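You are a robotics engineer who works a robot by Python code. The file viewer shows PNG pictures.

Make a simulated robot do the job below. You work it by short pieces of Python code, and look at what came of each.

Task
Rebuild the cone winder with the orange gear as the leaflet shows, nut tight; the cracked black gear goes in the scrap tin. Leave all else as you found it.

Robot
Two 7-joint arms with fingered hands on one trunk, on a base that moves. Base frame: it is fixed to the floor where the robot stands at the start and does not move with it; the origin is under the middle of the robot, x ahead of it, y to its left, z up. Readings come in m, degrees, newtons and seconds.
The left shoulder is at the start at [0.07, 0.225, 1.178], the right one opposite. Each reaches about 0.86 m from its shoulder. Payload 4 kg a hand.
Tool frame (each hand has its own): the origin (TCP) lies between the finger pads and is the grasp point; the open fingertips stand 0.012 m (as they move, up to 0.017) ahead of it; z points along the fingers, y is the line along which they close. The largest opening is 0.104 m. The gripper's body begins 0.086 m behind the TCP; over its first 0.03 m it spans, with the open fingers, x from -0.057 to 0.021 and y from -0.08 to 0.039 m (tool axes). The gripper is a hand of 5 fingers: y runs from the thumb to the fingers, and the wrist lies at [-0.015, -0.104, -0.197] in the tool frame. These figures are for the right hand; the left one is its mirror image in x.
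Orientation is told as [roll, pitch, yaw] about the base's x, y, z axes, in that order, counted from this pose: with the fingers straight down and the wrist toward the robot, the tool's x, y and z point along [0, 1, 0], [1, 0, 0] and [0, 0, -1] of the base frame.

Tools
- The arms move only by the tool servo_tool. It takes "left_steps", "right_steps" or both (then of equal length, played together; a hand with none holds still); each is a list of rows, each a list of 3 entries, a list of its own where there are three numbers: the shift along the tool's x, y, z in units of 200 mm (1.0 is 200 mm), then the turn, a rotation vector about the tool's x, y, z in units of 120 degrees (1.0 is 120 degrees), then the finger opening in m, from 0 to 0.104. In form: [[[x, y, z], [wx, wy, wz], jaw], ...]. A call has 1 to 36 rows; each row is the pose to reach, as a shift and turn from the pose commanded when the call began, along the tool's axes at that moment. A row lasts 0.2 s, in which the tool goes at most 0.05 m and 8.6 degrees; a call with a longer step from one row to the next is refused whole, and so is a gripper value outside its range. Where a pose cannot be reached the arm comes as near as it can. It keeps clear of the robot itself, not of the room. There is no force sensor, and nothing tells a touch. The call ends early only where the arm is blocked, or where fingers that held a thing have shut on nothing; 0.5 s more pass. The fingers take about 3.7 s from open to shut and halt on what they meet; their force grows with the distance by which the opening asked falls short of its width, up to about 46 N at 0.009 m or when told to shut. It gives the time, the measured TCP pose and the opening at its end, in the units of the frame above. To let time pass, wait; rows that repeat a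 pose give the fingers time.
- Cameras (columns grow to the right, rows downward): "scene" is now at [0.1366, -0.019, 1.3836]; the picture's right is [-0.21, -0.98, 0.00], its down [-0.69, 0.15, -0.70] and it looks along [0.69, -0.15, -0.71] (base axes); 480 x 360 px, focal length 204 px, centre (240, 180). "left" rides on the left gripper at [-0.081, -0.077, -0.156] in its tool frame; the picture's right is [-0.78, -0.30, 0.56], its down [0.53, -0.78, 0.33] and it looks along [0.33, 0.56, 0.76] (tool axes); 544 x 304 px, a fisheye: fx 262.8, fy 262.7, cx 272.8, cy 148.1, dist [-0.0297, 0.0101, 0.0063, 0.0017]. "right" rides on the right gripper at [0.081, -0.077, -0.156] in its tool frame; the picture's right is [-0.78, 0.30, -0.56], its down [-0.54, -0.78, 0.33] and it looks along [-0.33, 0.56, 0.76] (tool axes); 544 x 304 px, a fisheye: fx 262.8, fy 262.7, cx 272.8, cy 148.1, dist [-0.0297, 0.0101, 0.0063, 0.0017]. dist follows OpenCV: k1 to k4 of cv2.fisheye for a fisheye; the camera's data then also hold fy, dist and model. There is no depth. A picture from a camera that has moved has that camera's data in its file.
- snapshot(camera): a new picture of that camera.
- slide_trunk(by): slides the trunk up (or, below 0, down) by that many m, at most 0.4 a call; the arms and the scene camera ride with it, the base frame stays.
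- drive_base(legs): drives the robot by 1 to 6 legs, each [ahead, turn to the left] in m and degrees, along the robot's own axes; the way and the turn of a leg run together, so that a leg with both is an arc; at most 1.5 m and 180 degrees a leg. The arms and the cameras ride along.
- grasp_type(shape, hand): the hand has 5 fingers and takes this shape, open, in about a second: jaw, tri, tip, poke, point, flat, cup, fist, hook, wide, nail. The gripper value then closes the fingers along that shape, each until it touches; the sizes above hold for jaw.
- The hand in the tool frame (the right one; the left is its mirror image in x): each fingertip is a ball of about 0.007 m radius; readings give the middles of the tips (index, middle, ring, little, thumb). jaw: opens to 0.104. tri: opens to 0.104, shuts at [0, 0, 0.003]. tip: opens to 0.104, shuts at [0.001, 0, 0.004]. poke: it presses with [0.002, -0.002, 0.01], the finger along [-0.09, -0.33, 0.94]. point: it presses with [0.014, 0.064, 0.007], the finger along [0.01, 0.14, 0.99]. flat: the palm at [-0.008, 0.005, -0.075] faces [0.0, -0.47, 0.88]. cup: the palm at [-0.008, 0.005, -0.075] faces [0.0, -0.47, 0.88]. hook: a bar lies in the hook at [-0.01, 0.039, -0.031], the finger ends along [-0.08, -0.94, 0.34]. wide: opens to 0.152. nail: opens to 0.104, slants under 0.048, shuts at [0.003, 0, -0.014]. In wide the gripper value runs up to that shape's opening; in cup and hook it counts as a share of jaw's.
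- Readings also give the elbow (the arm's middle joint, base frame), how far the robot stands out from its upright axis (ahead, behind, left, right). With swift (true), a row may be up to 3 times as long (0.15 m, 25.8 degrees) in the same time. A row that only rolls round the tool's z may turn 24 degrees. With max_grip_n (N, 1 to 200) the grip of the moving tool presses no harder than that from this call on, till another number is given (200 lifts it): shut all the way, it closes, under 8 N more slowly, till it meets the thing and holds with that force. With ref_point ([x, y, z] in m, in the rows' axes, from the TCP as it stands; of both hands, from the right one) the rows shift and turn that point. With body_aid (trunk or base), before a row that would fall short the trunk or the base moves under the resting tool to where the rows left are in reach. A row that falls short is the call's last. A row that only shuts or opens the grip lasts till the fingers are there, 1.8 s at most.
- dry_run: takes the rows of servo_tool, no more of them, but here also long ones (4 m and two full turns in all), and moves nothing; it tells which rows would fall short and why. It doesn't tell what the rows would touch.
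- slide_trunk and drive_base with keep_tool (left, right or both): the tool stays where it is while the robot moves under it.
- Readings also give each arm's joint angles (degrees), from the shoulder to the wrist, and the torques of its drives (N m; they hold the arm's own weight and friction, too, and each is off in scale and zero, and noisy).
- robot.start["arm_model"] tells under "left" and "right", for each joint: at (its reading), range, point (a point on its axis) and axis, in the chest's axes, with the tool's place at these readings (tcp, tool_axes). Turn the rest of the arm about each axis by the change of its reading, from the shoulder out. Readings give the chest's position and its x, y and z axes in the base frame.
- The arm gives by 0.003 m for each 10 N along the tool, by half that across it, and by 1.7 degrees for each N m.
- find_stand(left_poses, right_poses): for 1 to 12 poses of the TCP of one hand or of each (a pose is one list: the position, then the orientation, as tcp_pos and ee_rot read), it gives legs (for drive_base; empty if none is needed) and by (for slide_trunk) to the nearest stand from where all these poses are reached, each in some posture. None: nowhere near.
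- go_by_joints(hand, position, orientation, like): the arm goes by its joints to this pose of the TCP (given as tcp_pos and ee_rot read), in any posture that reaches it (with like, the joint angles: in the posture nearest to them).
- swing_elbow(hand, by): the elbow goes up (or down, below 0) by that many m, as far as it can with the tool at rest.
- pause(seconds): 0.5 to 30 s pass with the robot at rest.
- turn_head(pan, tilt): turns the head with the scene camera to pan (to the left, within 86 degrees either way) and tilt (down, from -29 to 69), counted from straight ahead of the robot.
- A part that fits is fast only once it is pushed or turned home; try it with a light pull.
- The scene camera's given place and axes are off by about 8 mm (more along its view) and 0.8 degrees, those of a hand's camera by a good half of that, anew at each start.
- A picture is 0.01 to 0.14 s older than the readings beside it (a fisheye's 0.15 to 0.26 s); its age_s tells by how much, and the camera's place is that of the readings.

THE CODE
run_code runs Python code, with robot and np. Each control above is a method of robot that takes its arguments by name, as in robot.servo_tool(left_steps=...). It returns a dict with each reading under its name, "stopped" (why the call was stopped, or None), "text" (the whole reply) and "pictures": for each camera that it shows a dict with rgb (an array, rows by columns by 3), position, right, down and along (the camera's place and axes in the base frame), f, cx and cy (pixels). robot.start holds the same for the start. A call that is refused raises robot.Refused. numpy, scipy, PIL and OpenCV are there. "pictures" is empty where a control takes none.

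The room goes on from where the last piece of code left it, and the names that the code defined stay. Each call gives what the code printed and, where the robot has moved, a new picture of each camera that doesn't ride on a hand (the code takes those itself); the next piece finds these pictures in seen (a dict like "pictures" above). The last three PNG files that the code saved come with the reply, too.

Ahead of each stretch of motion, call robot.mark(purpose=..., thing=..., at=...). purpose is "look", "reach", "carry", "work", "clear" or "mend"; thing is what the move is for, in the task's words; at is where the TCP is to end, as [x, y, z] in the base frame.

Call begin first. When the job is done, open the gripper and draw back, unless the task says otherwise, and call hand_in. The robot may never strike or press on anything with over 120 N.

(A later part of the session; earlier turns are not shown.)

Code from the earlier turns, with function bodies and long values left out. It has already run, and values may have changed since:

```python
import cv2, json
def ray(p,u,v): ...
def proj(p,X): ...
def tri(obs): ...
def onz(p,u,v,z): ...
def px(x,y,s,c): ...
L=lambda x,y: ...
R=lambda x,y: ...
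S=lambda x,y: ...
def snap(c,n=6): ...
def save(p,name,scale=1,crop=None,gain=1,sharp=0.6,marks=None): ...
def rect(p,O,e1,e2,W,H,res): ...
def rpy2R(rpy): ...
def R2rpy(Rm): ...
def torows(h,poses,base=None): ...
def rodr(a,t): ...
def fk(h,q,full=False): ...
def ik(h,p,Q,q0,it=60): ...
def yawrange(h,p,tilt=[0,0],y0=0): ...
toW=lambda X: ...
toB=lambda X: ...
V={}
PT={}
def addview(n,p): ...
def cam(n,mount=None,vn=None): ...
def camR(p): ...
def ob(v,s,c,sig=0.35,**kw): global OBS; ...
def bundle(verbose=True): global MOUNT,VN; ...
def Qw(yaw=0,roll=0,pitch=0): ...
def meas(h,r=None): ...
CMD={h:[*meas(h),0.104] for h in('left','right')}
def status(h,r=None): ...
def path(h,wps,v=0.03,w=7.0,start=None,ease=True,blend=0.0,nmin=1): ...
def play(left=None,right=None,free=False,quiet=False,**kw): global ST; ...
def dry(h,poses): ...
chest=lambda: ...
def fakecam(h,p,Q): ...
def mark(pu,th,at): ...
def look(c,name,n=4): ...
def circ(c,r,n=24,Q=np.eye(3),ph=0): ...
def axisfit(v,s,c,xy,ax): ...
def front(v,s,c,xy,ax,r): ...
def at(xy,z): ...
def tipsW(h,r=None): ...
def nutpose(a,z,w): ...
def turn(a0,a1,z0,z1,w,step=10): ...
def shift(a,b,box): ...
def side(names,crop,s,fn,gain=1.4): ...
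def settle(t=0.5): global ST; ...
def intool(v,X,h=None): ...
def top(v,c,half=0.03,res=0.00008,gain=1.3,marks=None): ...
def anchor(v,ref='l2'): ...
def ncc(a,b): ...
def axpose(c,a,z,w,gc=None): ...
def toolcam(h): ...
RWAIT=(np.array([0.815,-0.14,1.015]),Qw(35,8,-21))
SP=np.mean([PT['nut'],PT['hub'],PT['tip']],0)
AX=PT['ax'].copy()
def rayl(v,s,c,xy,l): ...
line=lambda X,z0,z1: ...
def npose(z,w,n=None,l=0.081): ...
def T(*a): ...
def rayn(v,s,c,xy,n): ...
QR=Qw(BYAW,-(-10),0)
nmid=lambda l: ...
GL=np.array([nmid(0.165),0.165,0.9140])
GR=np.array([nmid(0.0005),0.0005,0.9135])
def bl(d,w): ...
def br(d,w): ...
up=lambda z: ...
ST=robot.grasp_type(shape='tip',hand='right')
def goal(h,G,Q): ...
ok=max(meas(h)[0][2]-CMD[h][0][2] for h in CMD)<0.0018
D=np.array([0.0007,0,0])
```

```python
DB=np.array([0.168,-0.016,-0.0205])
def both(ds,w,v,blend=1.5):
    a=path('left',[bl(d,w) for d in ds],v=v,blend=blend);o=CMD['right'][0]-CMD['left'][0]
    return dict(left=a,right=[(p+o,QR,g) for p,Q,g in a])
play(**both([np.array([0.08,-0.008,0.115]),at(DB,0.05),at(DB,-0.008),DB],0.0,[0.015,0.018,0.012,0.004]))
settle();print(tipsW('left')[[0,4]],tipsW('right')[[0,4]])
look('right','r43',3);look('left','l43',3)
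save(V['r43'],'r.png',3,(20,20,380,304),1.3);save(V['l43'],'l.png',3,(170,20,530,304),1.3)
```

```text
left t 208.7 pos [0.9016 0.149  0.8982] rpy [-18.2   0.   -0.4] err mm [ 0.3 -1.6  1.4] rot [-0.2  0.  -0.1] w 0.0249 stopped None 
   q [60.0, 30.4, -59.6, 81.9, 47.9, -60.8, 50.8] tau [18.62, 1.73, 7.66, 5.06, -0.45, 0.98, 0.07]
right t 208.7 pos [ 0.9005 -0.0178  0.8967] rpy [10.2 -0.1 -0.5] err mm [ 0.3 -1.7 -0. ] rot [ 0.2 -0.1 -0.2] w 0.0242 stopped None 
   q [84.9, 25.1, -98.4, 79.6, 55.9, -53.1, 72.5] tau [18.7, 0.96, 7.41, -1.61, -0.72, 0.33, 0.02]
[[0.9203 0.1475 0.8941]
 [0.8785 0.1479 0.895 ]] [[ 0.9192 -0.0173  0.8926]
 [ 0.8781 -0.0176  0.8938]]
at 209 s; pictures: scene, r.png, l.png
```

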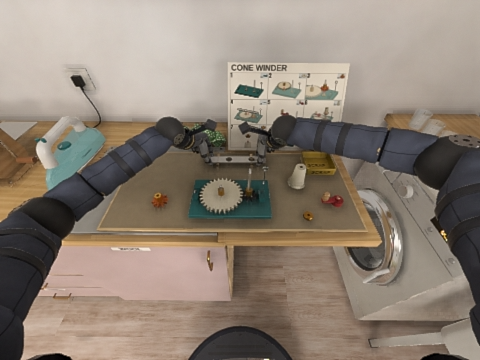

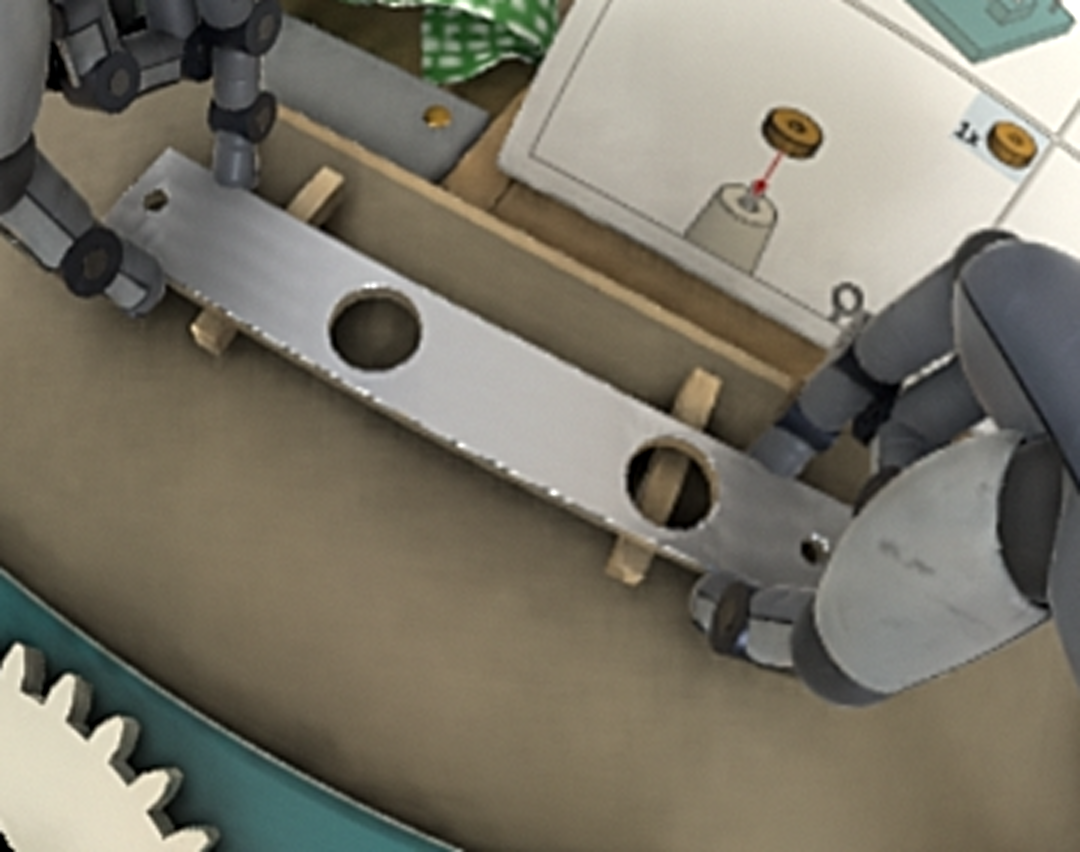

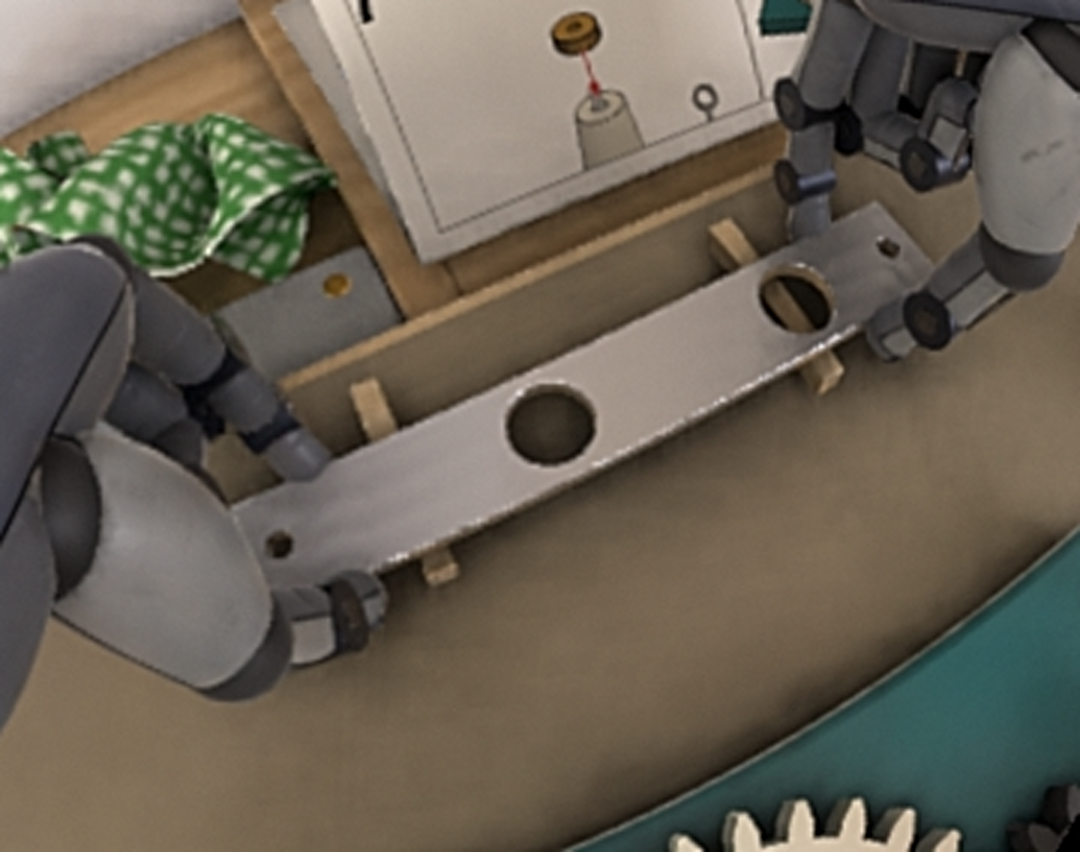

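```python
DB[2]=-0.0215
play(left=[bl(DB,0.0)],right=[br(DB,0.0)],quiet=True)
mark('clear','bridge',bl(at(DB,0.03),0)[0])
play(left=[bl(DB,0.046)],right=[br(DB,0.046)])
look('right','r44',4);look('left','l44',4)
OG=PT['og'].copy()
save(np.concatenate([top(v,OG,0.03,0.00008,1.3) for v in('l22','r42')],1),'l.png',sharp=0)
save(np.concatenate([top('r42',at(SP,0.9282),0.03,0.00008,2.0),top('r42',at(SP,0.9078),0.03,0.00008,2.5)],1),'r.png',sharp=0)
save(np.concatenate([top('l22',at(OG,OG[2]-0.0204),0.03,0.00008,1.3),top('l42',at(AX,0.9282),0.03,0.00008,1.5)],1),'s.png',sharp=0)
def phase(v,c,rs,N,f,arc=None):
    cm=cam(v);a=np.arange(0,360,0.5) if arc is None else np.arange(arc[0],arc[1],0.25);t=np.radians(a);s=0
    for r in rs:
        uv=proj(cm,np.array(c)+r*np.c_[np.cos(t),np.sin(t),0*t]).astype(np.float32)
        g=f(cv2.remap(cm['rgb'].astype(np.float32),uv[None,:,0],uv[None,:,1],cv2.INTER_CUBIC)[0]);s+=((g-g.mean())*np.exp(1j*N*t)).mean()
    return round(float(np.degrees(np.angle(s))/N%(360/N)),1),round(float(abs(s)/len(rs)),1)
red=lambda c:c[:,0];org=lambda c:100*(c[:,0]-c[:,2])/(c.sum(1)+1)
print('big teeth',[phase(v,at(AX,0.9078),[0.059,0.061],30,red,(120,240)) for v in('r16','r18','r39','r41','r42','l42')])
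print('orange teeth',[phase(v,at(OG,OG[2]-0.0204),[0.019,0.021],10,org) for v in('l22','r42','l42')],OG)
```

```text
left t 211.0 pos [0.9025 0.1501 0.8978] rpy [-18.2   0.   -0.4] err mm [ 1.1 -0.5  2. ] rot [-0.2  0.  -0.1] w 0.0467 stopped None 
   q [59.9, 30.4, -59.6, 81.8, 47.9, -60.7, 50.8] tau [18.13, 0.57, 7.34, 5.03, -0.34, 1.0, 0.08]
right t 211.0 pos [ 0.9008 -0.0168  0.8943] rpy [10.2 -0.1 -0.5] err mm [ 0.7 -0.7 -1.4] rot [ 0.2 -0.1 -0.2] w 0.0447 stopped None 
   q [84.8, 25.1, -98.4, 79.6, 55.7, -53.0, 72.6] tau [17.92, -0.32, 6.93, -1.35, -0.58, 0.41, 0.04]
big teeth [(11.5, 40.2), (10.4, 38.8), (11.4, 35.8), (0.6, 31.0), (0.0, 42.1), (0.1, 39.9)]
orange teeth [(34.5, 3.1), (14.6, 2.1), (1.3, 1.0)] [0.7243 0.2881 0.9101]
at 211 s; pictures: scene, l.png, r.png, s.png
```

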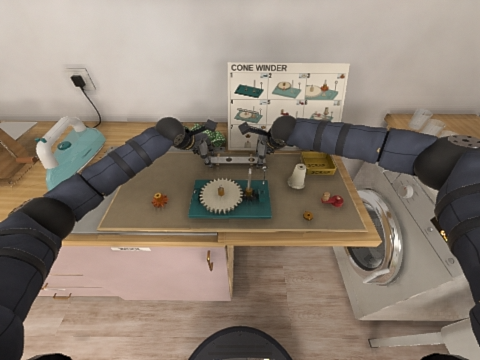

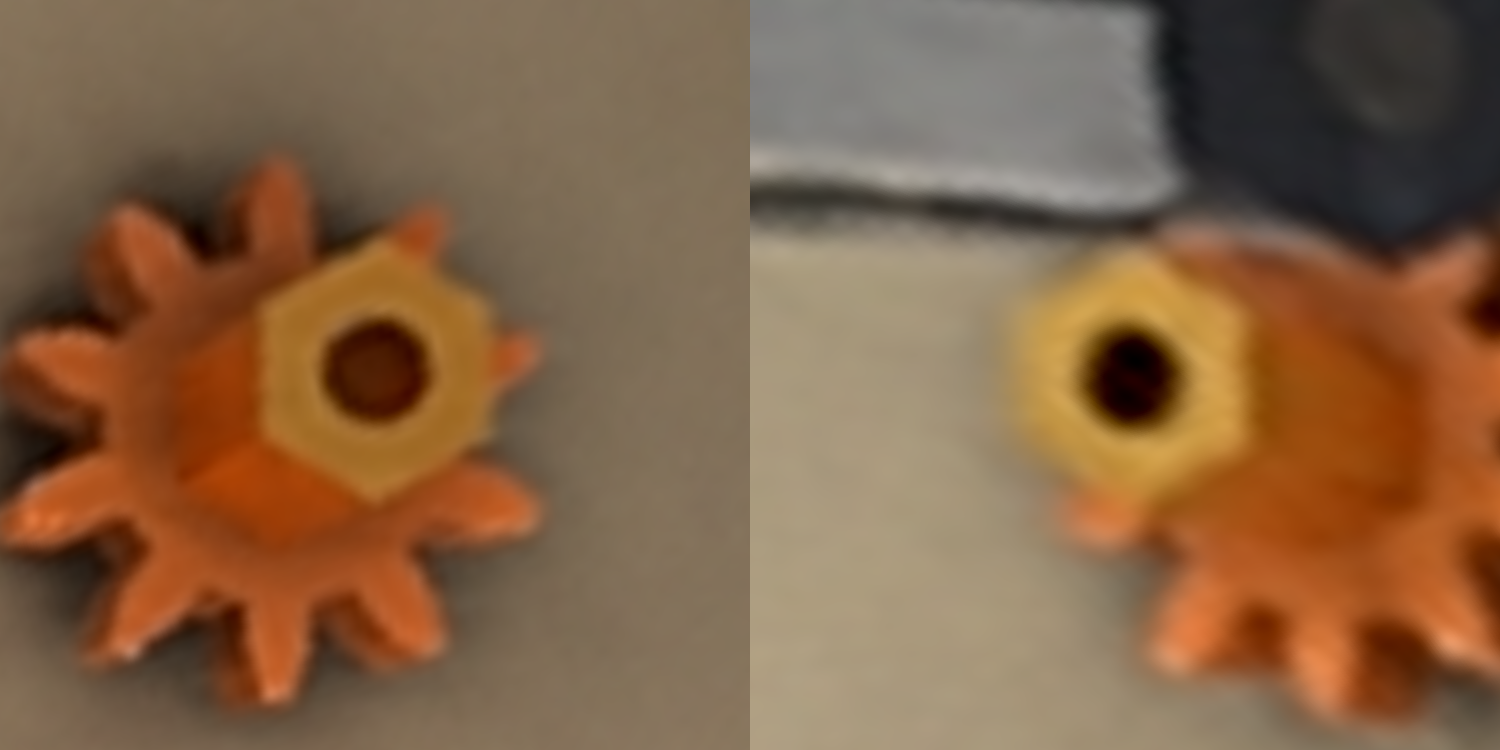

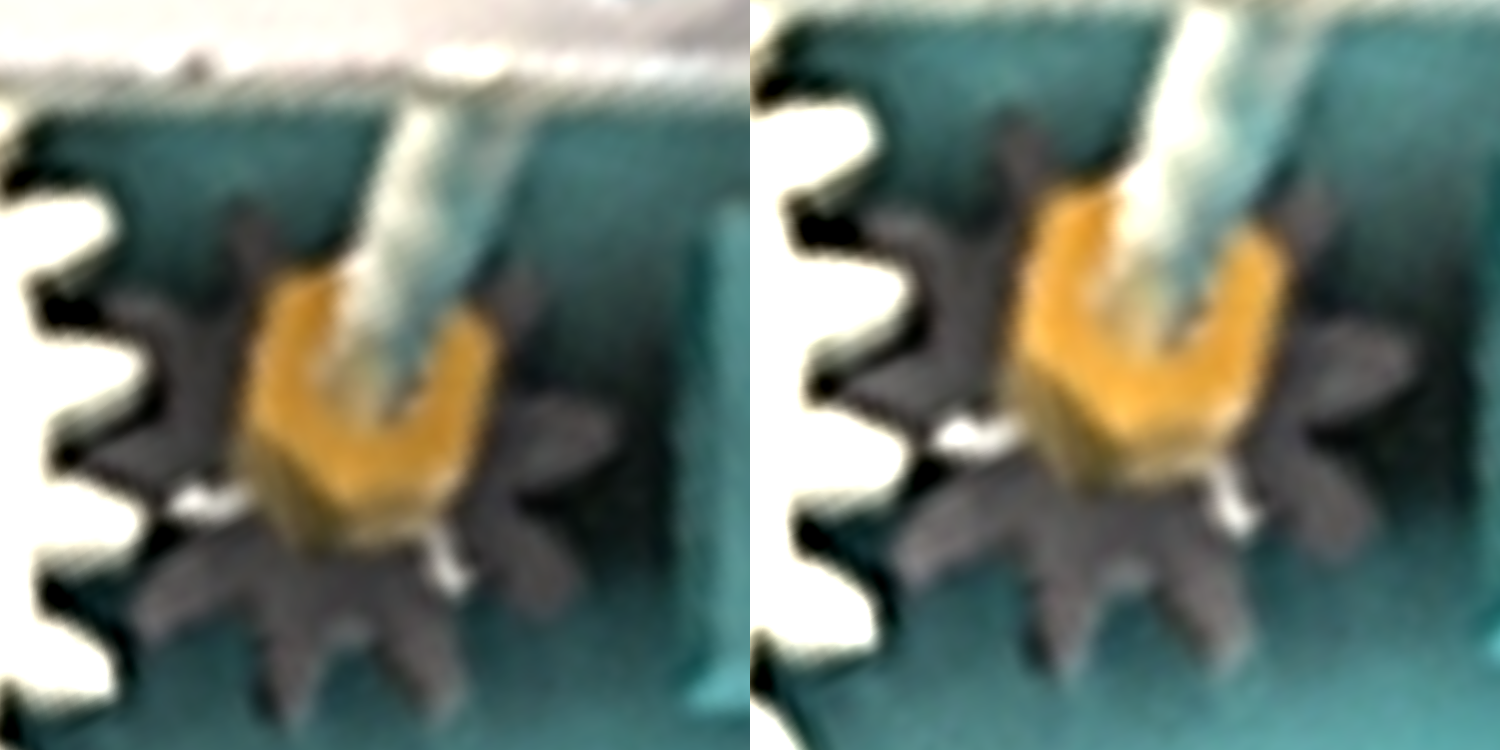

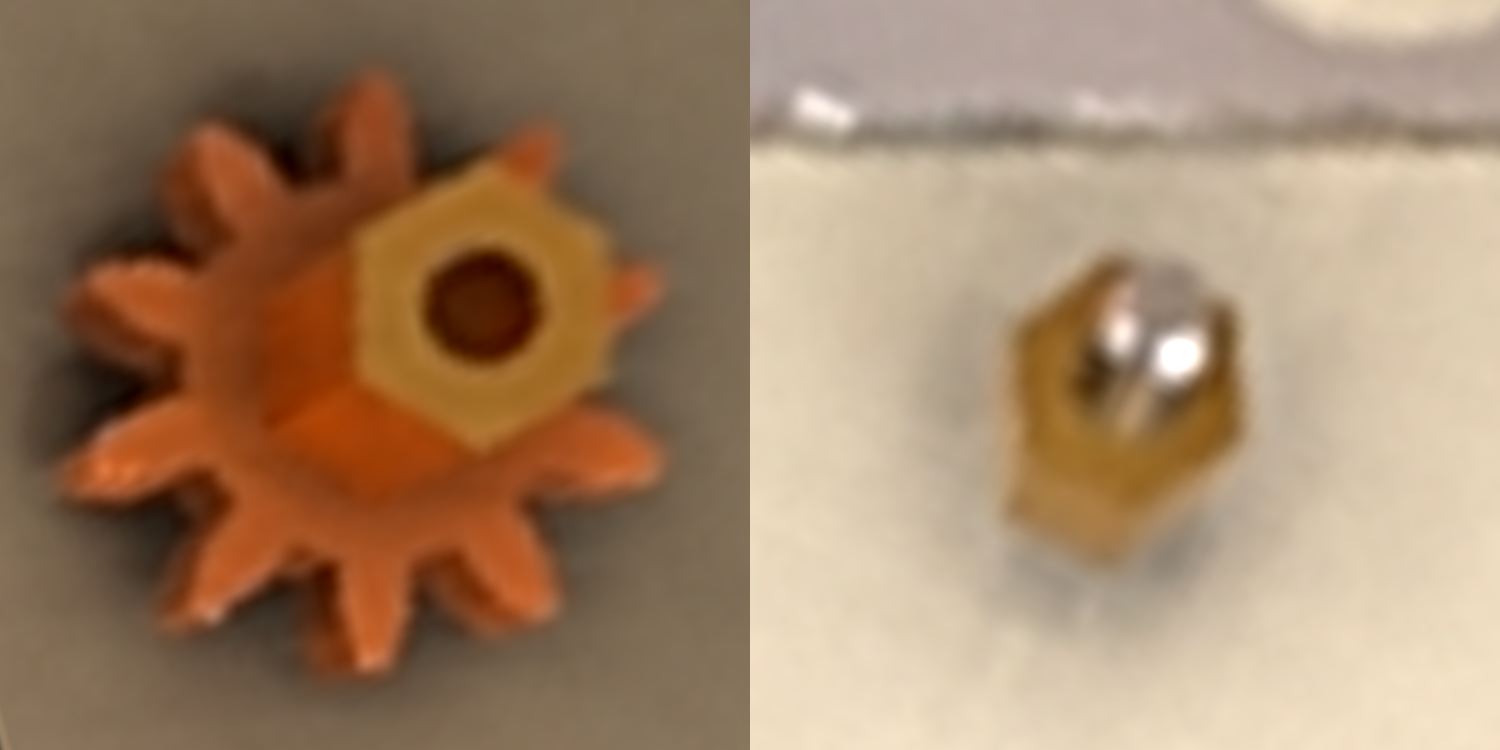

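```python
QB=Qw(-41,28,0);QO=Qw(-30.5,-28,0);gh=np.array([0,0.0012,0.0035])
def hp(c,Q,z,w,g=None): return (at(c,z)-Q@(gh if g is None else g),Q,w)
mark('reach','cracked black gear',hp(SP,QB,0.9205,0)[0])
pr=path('right',[br(at(DB,0.04),0.046),(np.array([0.83,0.0,1.02]),Qw(-18,18),0.04),hp(SP,QB,1.035,0.038),hp(SP,QB,1.0,0.038),hp(SP,QB,0.95,0.038)],v=[0.018,0.025,0.025,0.02,0.014],blend=1.2)
pl=path('left',[bl(at(DB,0.04),0.046),(np.array([0.80,0.25,0.98]),Qw(-18,-24),0.04),hp(OG,QO,0.965,0.038),hp(OG,QO,0.935,0.038)],v=[0.018,0.025,0.02,0.012],blend=1.2)
pl+=[pl[-1]]*(len(pr)-len(pl))
r=robot.dry_run(left_steps=torows('left',pl+[hp(OG,QO,0.9025,0.038)]),right_steps=torows('right',pr+[hp(SP,QB,0.9205,0.038)]));print(r['text'].split('\n')[0])
if 'every row' in r['text']:
    play(left=pl,right=pr,free=True);settle()
    look('right','r45',4);look('left','l45',5)
    save(V['r45'],'r.png',4,(60,20,400,304),1.3,marks=proj(cam('r45'),list(PT.values())));save(V['l45'],'l.png',4,(190,0,544,304),1.3,marks=proj(cam('l45'),list(PT.values())))
```

```text
every row is in reach
left t 215.0 pos [0.7253 0.2892 0.9393] rpy [-28.3   0.2 -30.6] err mm [ 1.2 -0.9  1.2] rot [-0.2  0.3 -0.1] w 0.0386 stopped None 
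   q [43.5, 66.4, -44.1, 102.9, 101.6, -59.0, 1.1] tau [10.84, 6.46, 7.78, 3.47, 0.37, 1.03, 0.09]
right t 215.0 pos [0.7297 0.0208 0.9522] rpy [ 28.    0.2 -41.1] err mm [-0.7 -0.  -0.9] rot [ 0.1  0.2 -0.1] w 0.0391 stopped None 
   q [88.3, 23.9, -99.5, 121.9, 40.5, -96.6, 149.7] tau [14.06, -0.26, 6.33, -1.34, -0.93, -0.21, -0.02]
at 216 s; pictures: scene, r.png, l.png
```

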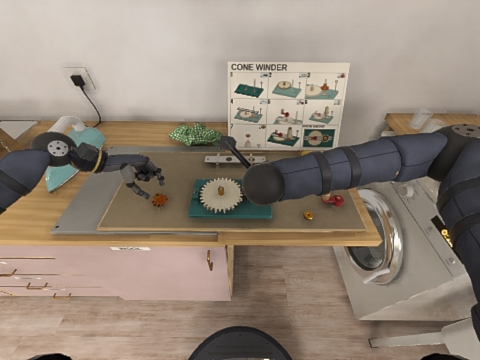

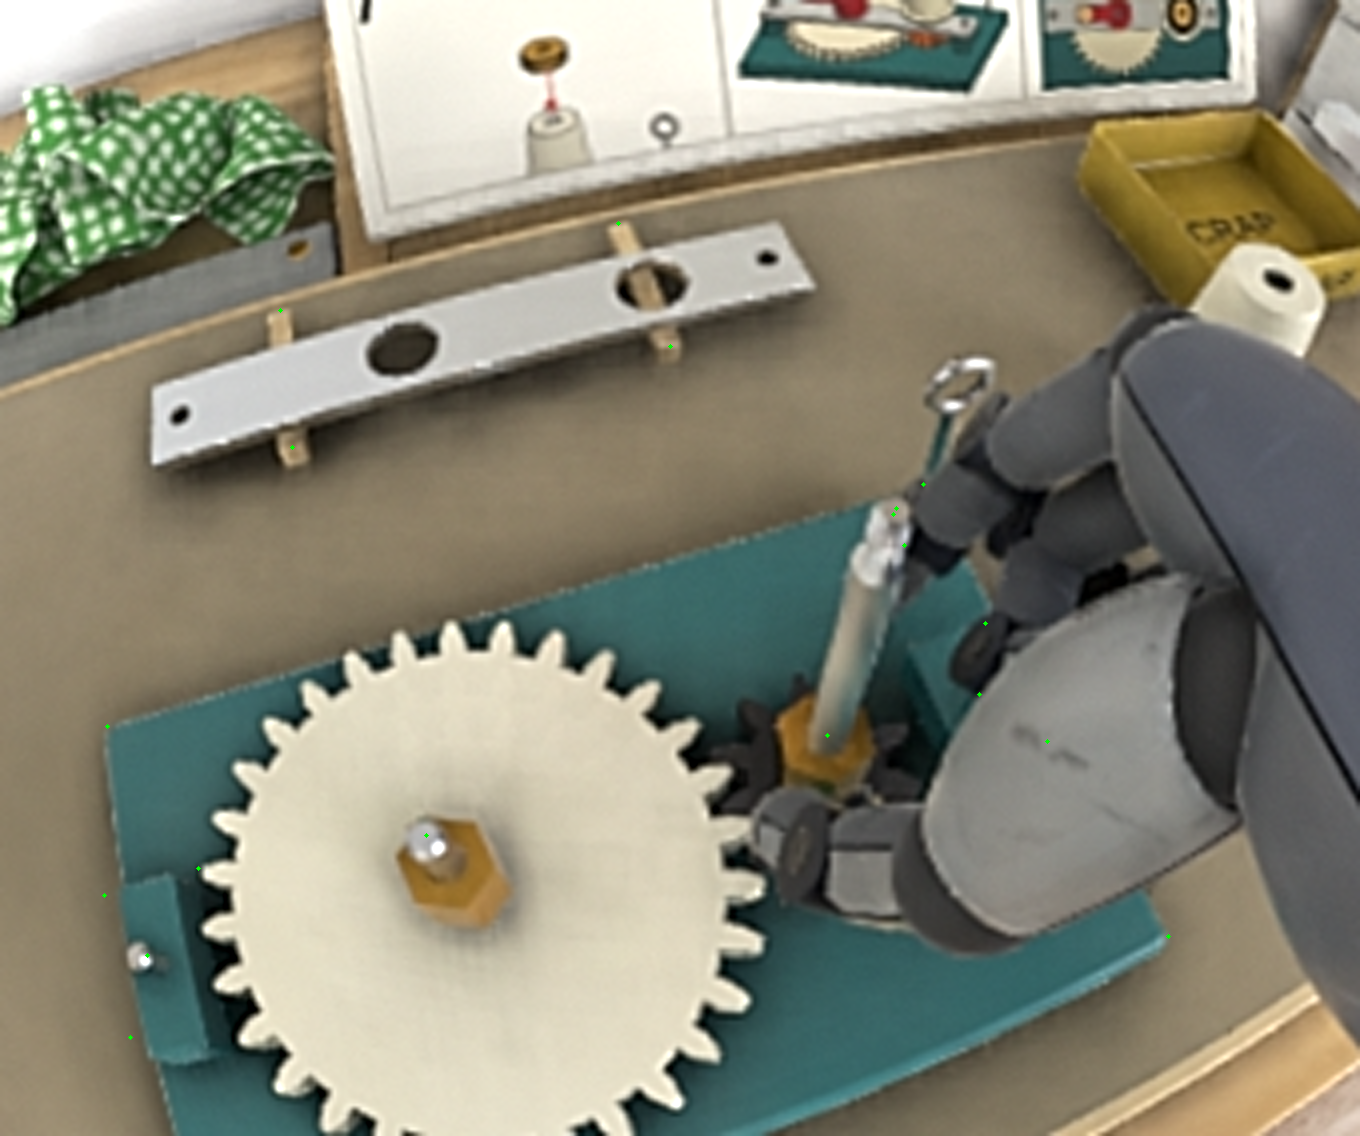

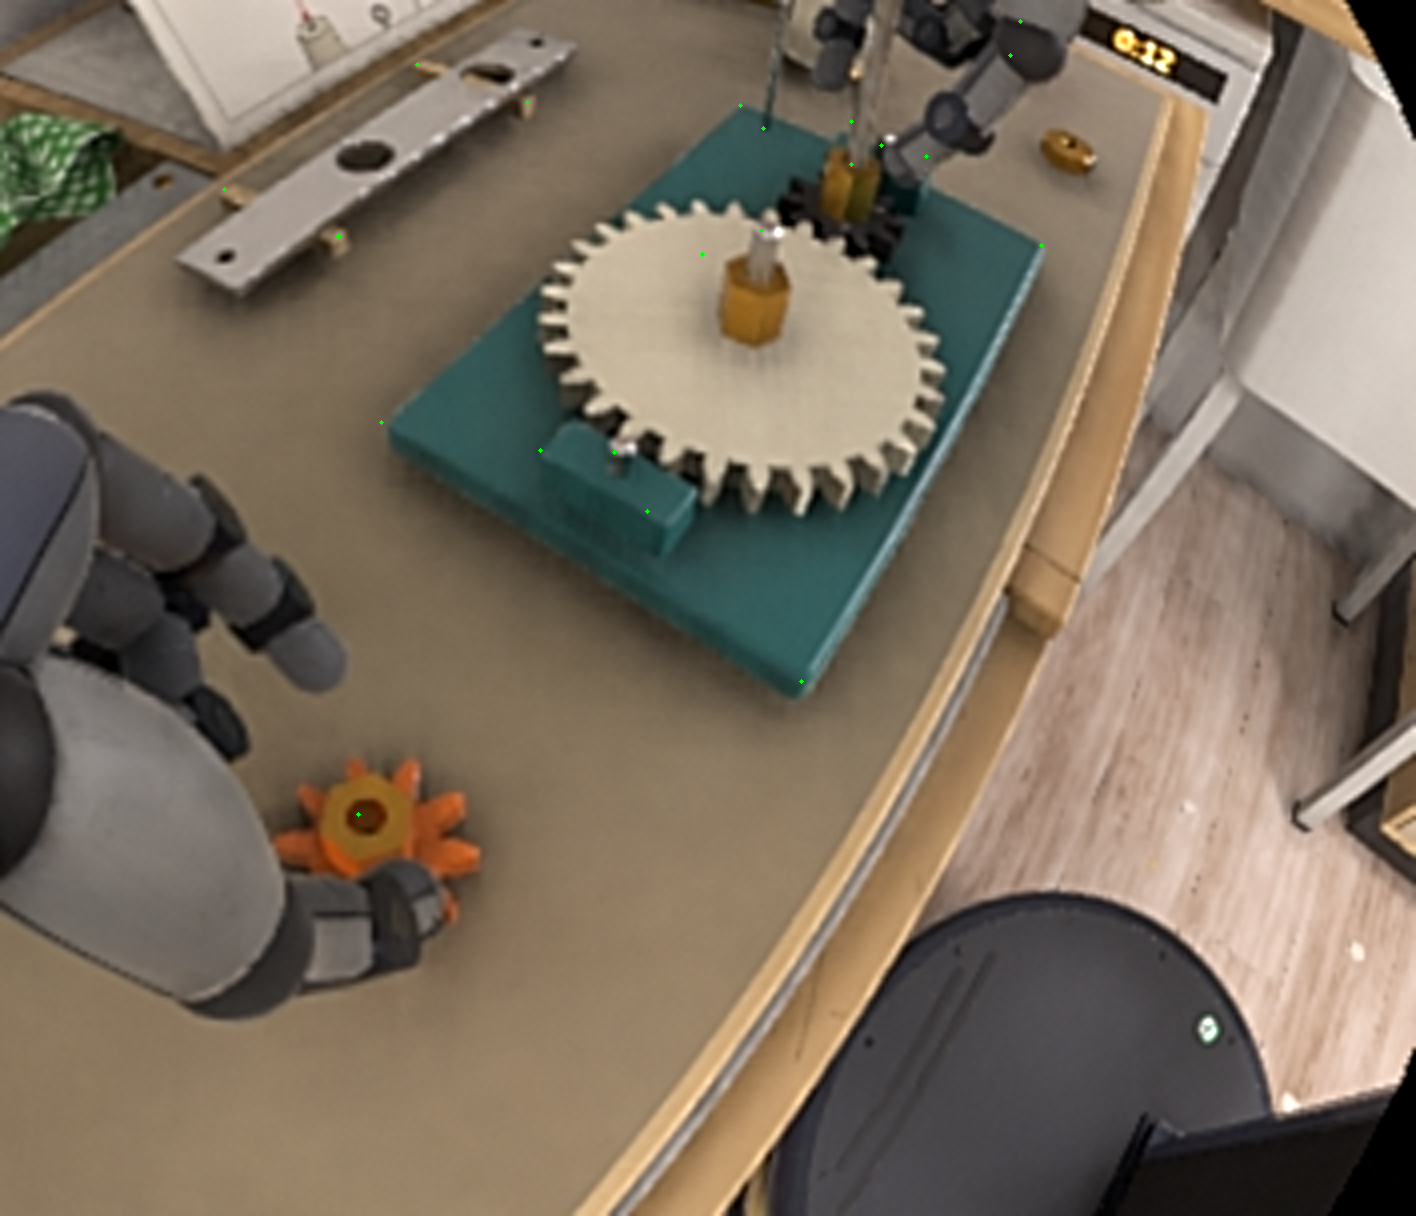

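```python
print('tin',T(('r45',4,(60,20),(1095,119)),('l2',8,(350,20),(388,282)),('r1',2.5,(0,0),(556,129))),T(('r45',4,(60,20),(1270,111)),('l2',8,(350,20),(484,120)),('r1',2.5,(0,0),(677,215))),T(('l2',8,(350,20),(703,250)),('r1',2.5,(0,0),(487,220))),T(('l2',8,(350,20),(756,80)),('r1',2.5,(0,0),(628,308))))
play(right=path('right',[hp(SP,QB,0.9205,0.036)],v=0.008)+[hp(SP,QB,0.9205,0.0)],max_grip_n=14);print(ST['right_fingertips'])
look('right','r46',2)
mark('carry','cracked black gear',[0.89,-0.235,0.91])
play(right=[hp(SP,QB,0.9205,0.0)]+path('right',[hp(SP,QB,0.945,0.0)],v=0.005));print(ST['right_fingertips'])
look('right','r47',3);look('left','l47',3)
side(['r46','r47'],(200,90,350,270),5,'r.png');save(V['l47'],'l.png',10,(350,0,470,90),1.5)
```

```text
tin (array([ 0.9222, -0.1745,  0.9137]), [array([-0.5,  1.1]), array([ 0.3, -0.3]), array([ 0.8, -0.8])]) (array([ 0.9234, -0.2738,  0.912 ]), [array([-1.2, -0.2]), array([ 0.4, -0.6]), array([0.2, 0.4])]) (array([ 0.834 , -0.1747,  0.9089]), [array([1.2, 0.6]), array([ 1. , -1.4])]) (array([ 0.8376, -0.2714,  0.9097]), [array([0.4, 0.2]), array([ 0.4, -0.5])])
right t 218.5 pos [0.7313 0.0201 0.9245] rpy [ 28.    0.2 -41.1] err mm [ 0.8 -0.7  0.9] rot [ 0.1  0.2 -0.1] w 0.012 stopped None 
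   q [85.0, 23.6, -101.8, 120.5, 36.3, -95.3, 150.6] tau [13.68, -0.8, 6.91, 0.03, -0.93, -0.01, 0.03]
[[0.0032, 0.0122, 0.0058], [-0.0086, -0.0039, -0.0519], [-0.0241, -0.0075, -0.0602], [-0.0357, -0.0083, -0.0662], [-0.0003, -0.0148, 0.0012]]
right t 220.5 pos [0.7301 0.0192 0.9473] rpy [ 28.    0.2 -41.1] err mm [-0.3 -1.6 -0.8] rot [ 0.1  0.2 -0.1] w 0.0115 stopped None 
   q [88.0, 23.8, -100.0, 121.7, 40.1, -96.4, 149.9] tau [15.31, -1.0, 7.81, -0.68, -1.23, 0.39, 0.05]
[[0.0032, 0.0122, 0.0058], [-0.0085, -0.002, -0.0595], [-0.025, -0.0037, -0.065], [-0.037, -0.004, -0.0711], [0.0006, -0.0147, 0.0024]]
at 221 s; pictures: scene, r.png, l.png
```

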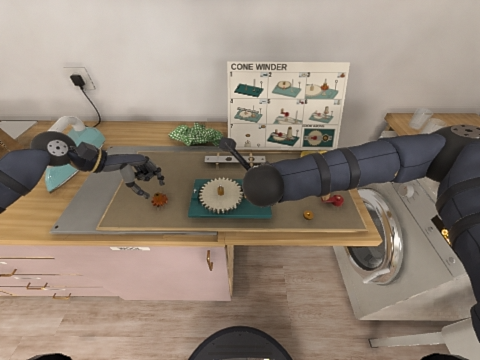

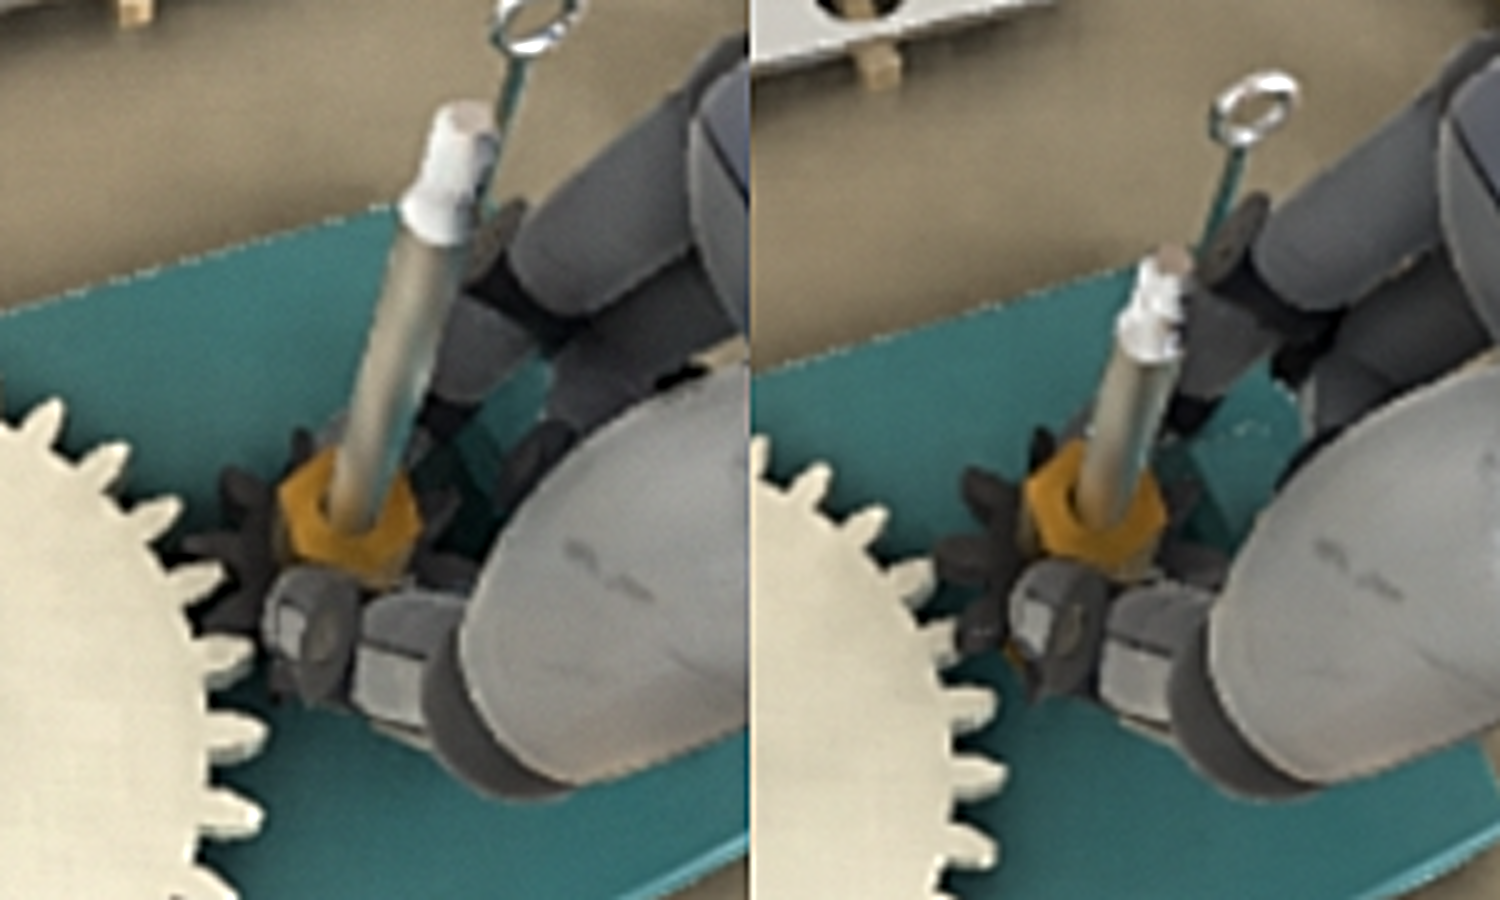

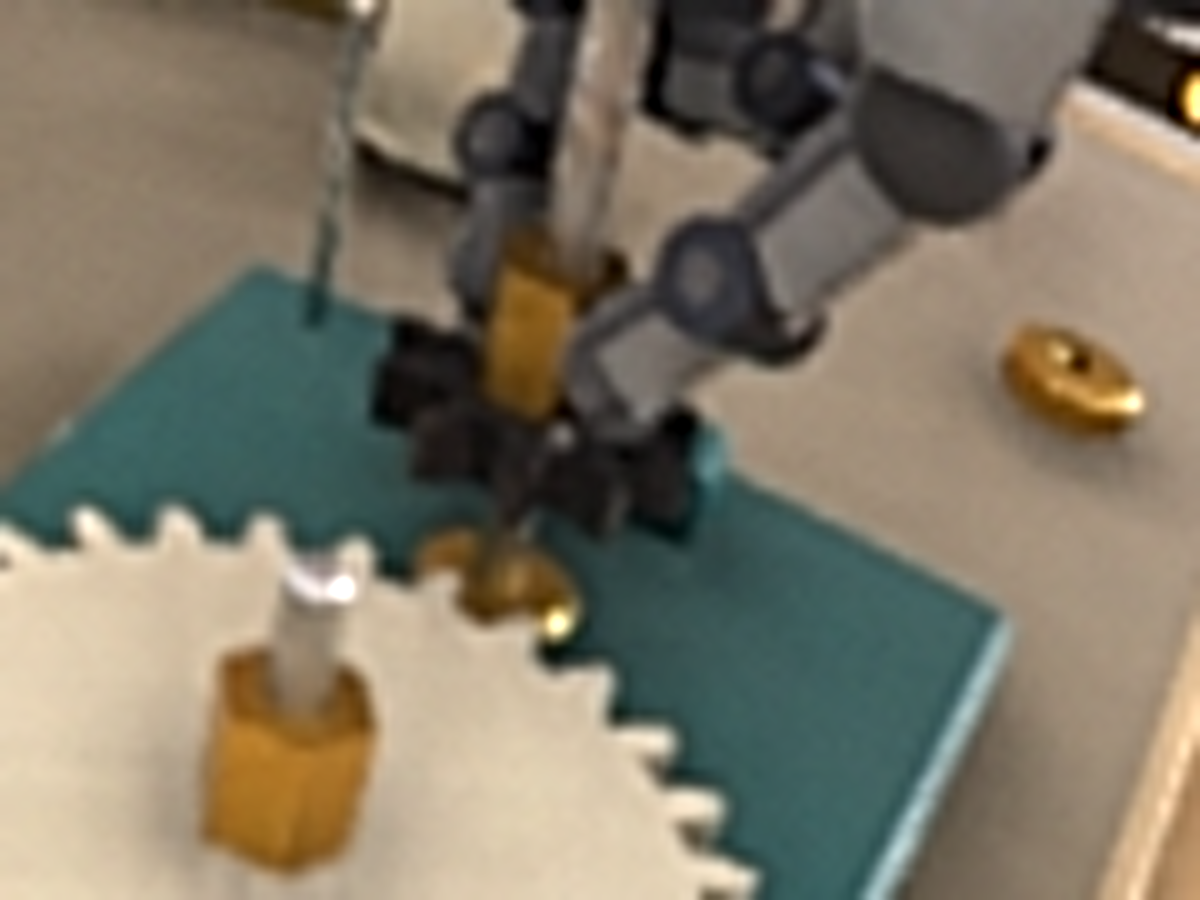

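```python
CMD['right'][0]=CMD['right'][0]+[0.0002,-0.0007,0]
TIN=np.array([0.880,-0.222,0.908]);QT=Qw(-5,28,0)
mark('carry','cracked black gear',hp(TIN,QT,0.908,0)[0])
play(right=path('right',[hp(SP,QB,1.05,0.0)],v=0.012),free=True)
look('right','r48',3)
if ST['right_width']>0.008:
    play(right=path('right',[hp([0.80,-0.10],Qw(-22,28),1.05,0.0),hp(TIN,QT,1.0,0.0),hp(TIN,QT,0.955,0.0)],v=[0.03,0.03,0.018],blend=1.3),free=True)
look('right','r49',3)
save(V['r48'],'l.png',5,(180,90,380,290),1.3);save(V['r49'],'r.png',4,(100,40,400,304),1.3,marks=proj(cam('r49'),circ(at(TIN,0.884),0.024)))
```

```text
right t 223.0 pos [0.7297 0.0219 1.0534] rpy [ 28.    0.1 -41. ] err mm [-0.7  1.1  0.3] rot [0.1 0.1 0. ] w 0.0118 stopped None 
   q [97.1, 24.5, -88.4, 122.3, 54.1, -102.2, 143.5] tau [13.78, 0.99, 6.27, -2.8, -0.97, -0.13, 0.03]
right t 226.2 pos [ 0.8804 -0.2246  0.9581] rpy [28.2  0.  -5.2] err mm [ 1.7 -1.1  0. ] rot [ 0.2 -0.  -0.2] w 0.0117 stopped None 
   q [83.8, 58.8, -90.2, 87.8, 84.5, -39.1, 45.2] tau [14.15, 0.6, 7.89, -1.27, -0.12, 1.01, 0.03]
at 226 s; pictures: scene, l.png, r.png
```

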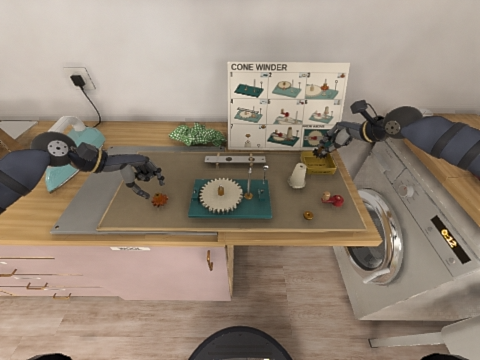

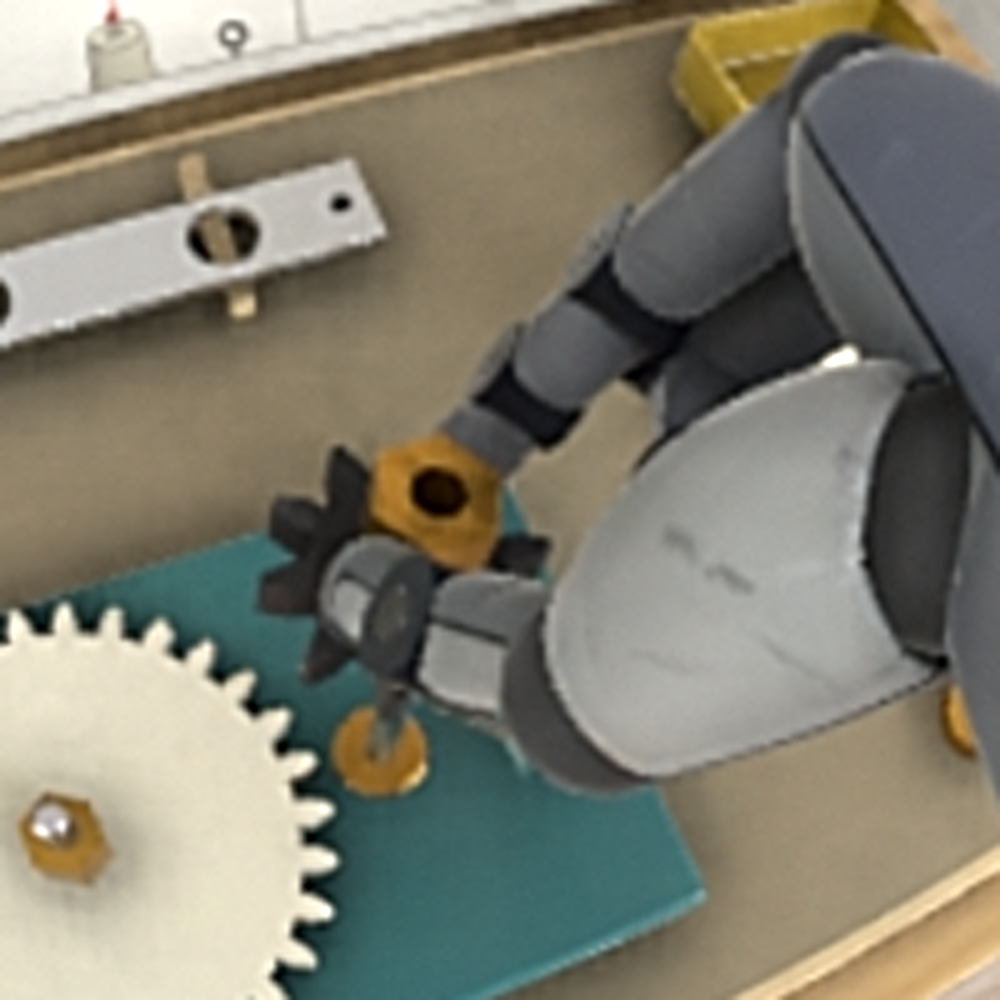

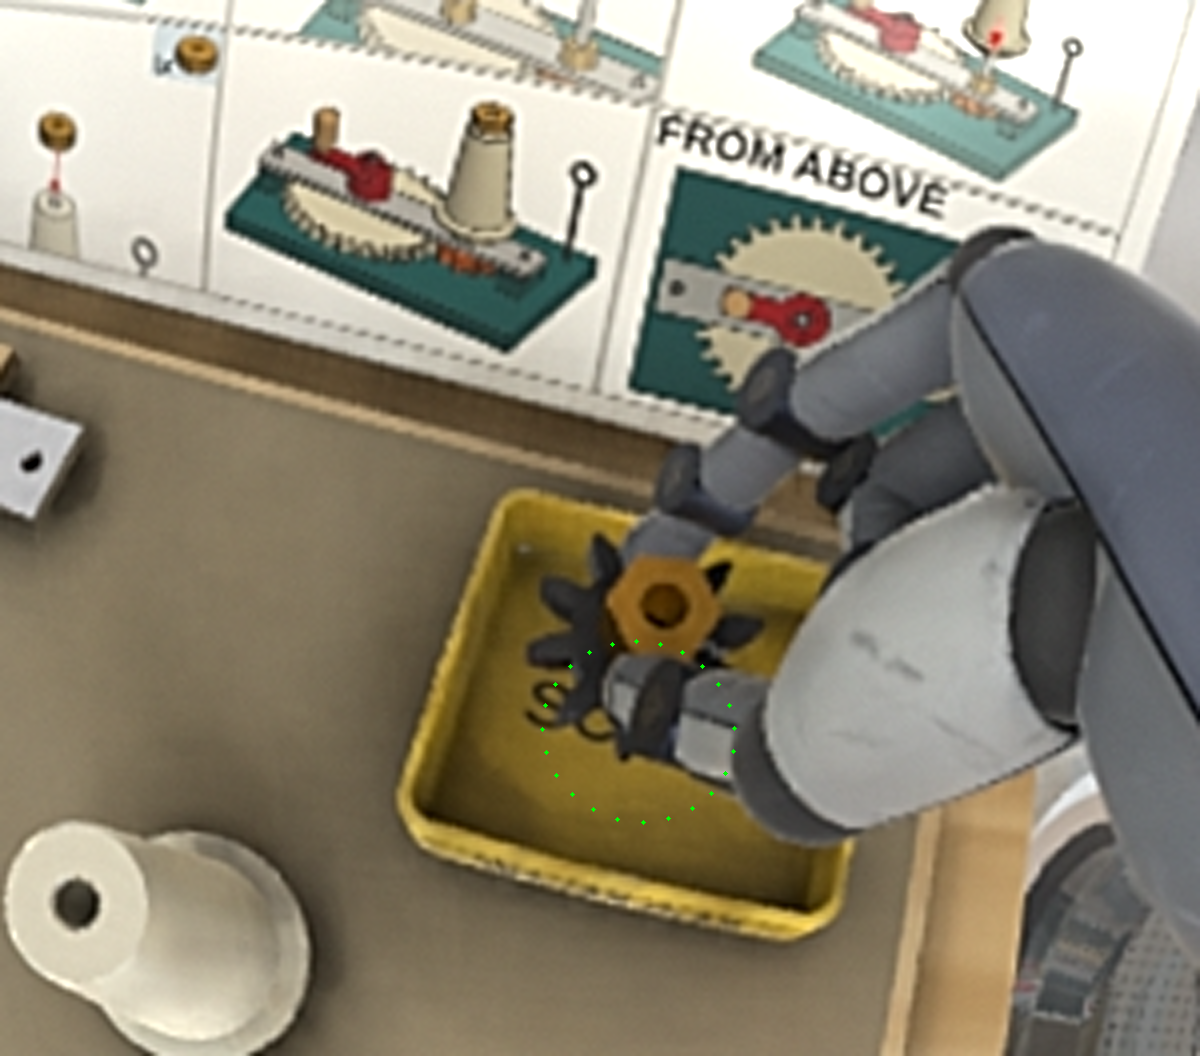

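```python
TIN[1]=-0.219
play(right=path('right',[hp(TIN,QT,0.92,0.0),hp(TIN,QT,0.9085,0.0)],v=[0.014,0.005]))
mark('clear','cracked black gear',RWAIT[0])
play(right=[hp(TIN,QT,0.9085,0.032)]);look('right','r50',2)
RW2=(np.array([0.815,-0.115,1.015]),Qw(35,8,-22))
play(right=path('right',[hp(TIN,QT,0.96,0.032),(np.array([0.86,-0.19,1.01]),Qw(12,20,-8),None),(*RW2,None)],v=[0.015,0.02,0.02],blend=1.2),free=True)
settle();look('right','r51',6);look('left','l51',6)
save(V['r50'],'s.png',3,(100,40,400,304),1.3);save(V['r51'],'r.png',4,(0,0,300,260),1.2,marks=proj(cam('r51'),list(PT.values())));save(V['l51'],'l.png',10,(235,140,335,250),1.4,marks=proj(cam('l51'),circ(OG,0.0104,6)))
```

```text
right t 227.8 pos [ 0.8785 -0.2206  0.9127] rpy [28.2  0.  -5.3] err mm [-0.1 -0.1  1.1] rot [ 0.2 -0.  -0.3] w 0.0111 stopped None 
   q [79.5, 57.3, -92.4, 86.2, 81.6, -33.2, 46.3] tau [14.65, 1.24, 7.64, -1.13, -0.12, 0.99, 0.01]
right t 229.3 pos [ 0.8785 -0.2208  0.9129] rpy [28.2  0.  -5.3] err mm [-0.2 -0.2  1.3] rot [ 0.2 -0.  -0.3] w 0.0322 stopped None 
   q [79.5, 57.4, -92.4, 86.2, 81.6, -33.2, 46.4] tau [14.42, 1.76, 7.55, -1.21, -0.1, 0.83, -0.03]
right t 232.1 pos [ 0.8148 -0.1145  1.016 ] rpy [  7.8 -21.8  35. ] err mm [-0.2  0.5  1. ] rot [-0.3  0.1 -0.1] w 0.0322 stopped None 
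   q [86.3, 61.1, -88.6, 108.7, 78.5, -29.9, 19.1] tau [12.76, 0.24, 7.59, -1.67, -0.02, 0.96, -0.04]
at 233 s; pictures: scene, s.png, r.png, l.png
```

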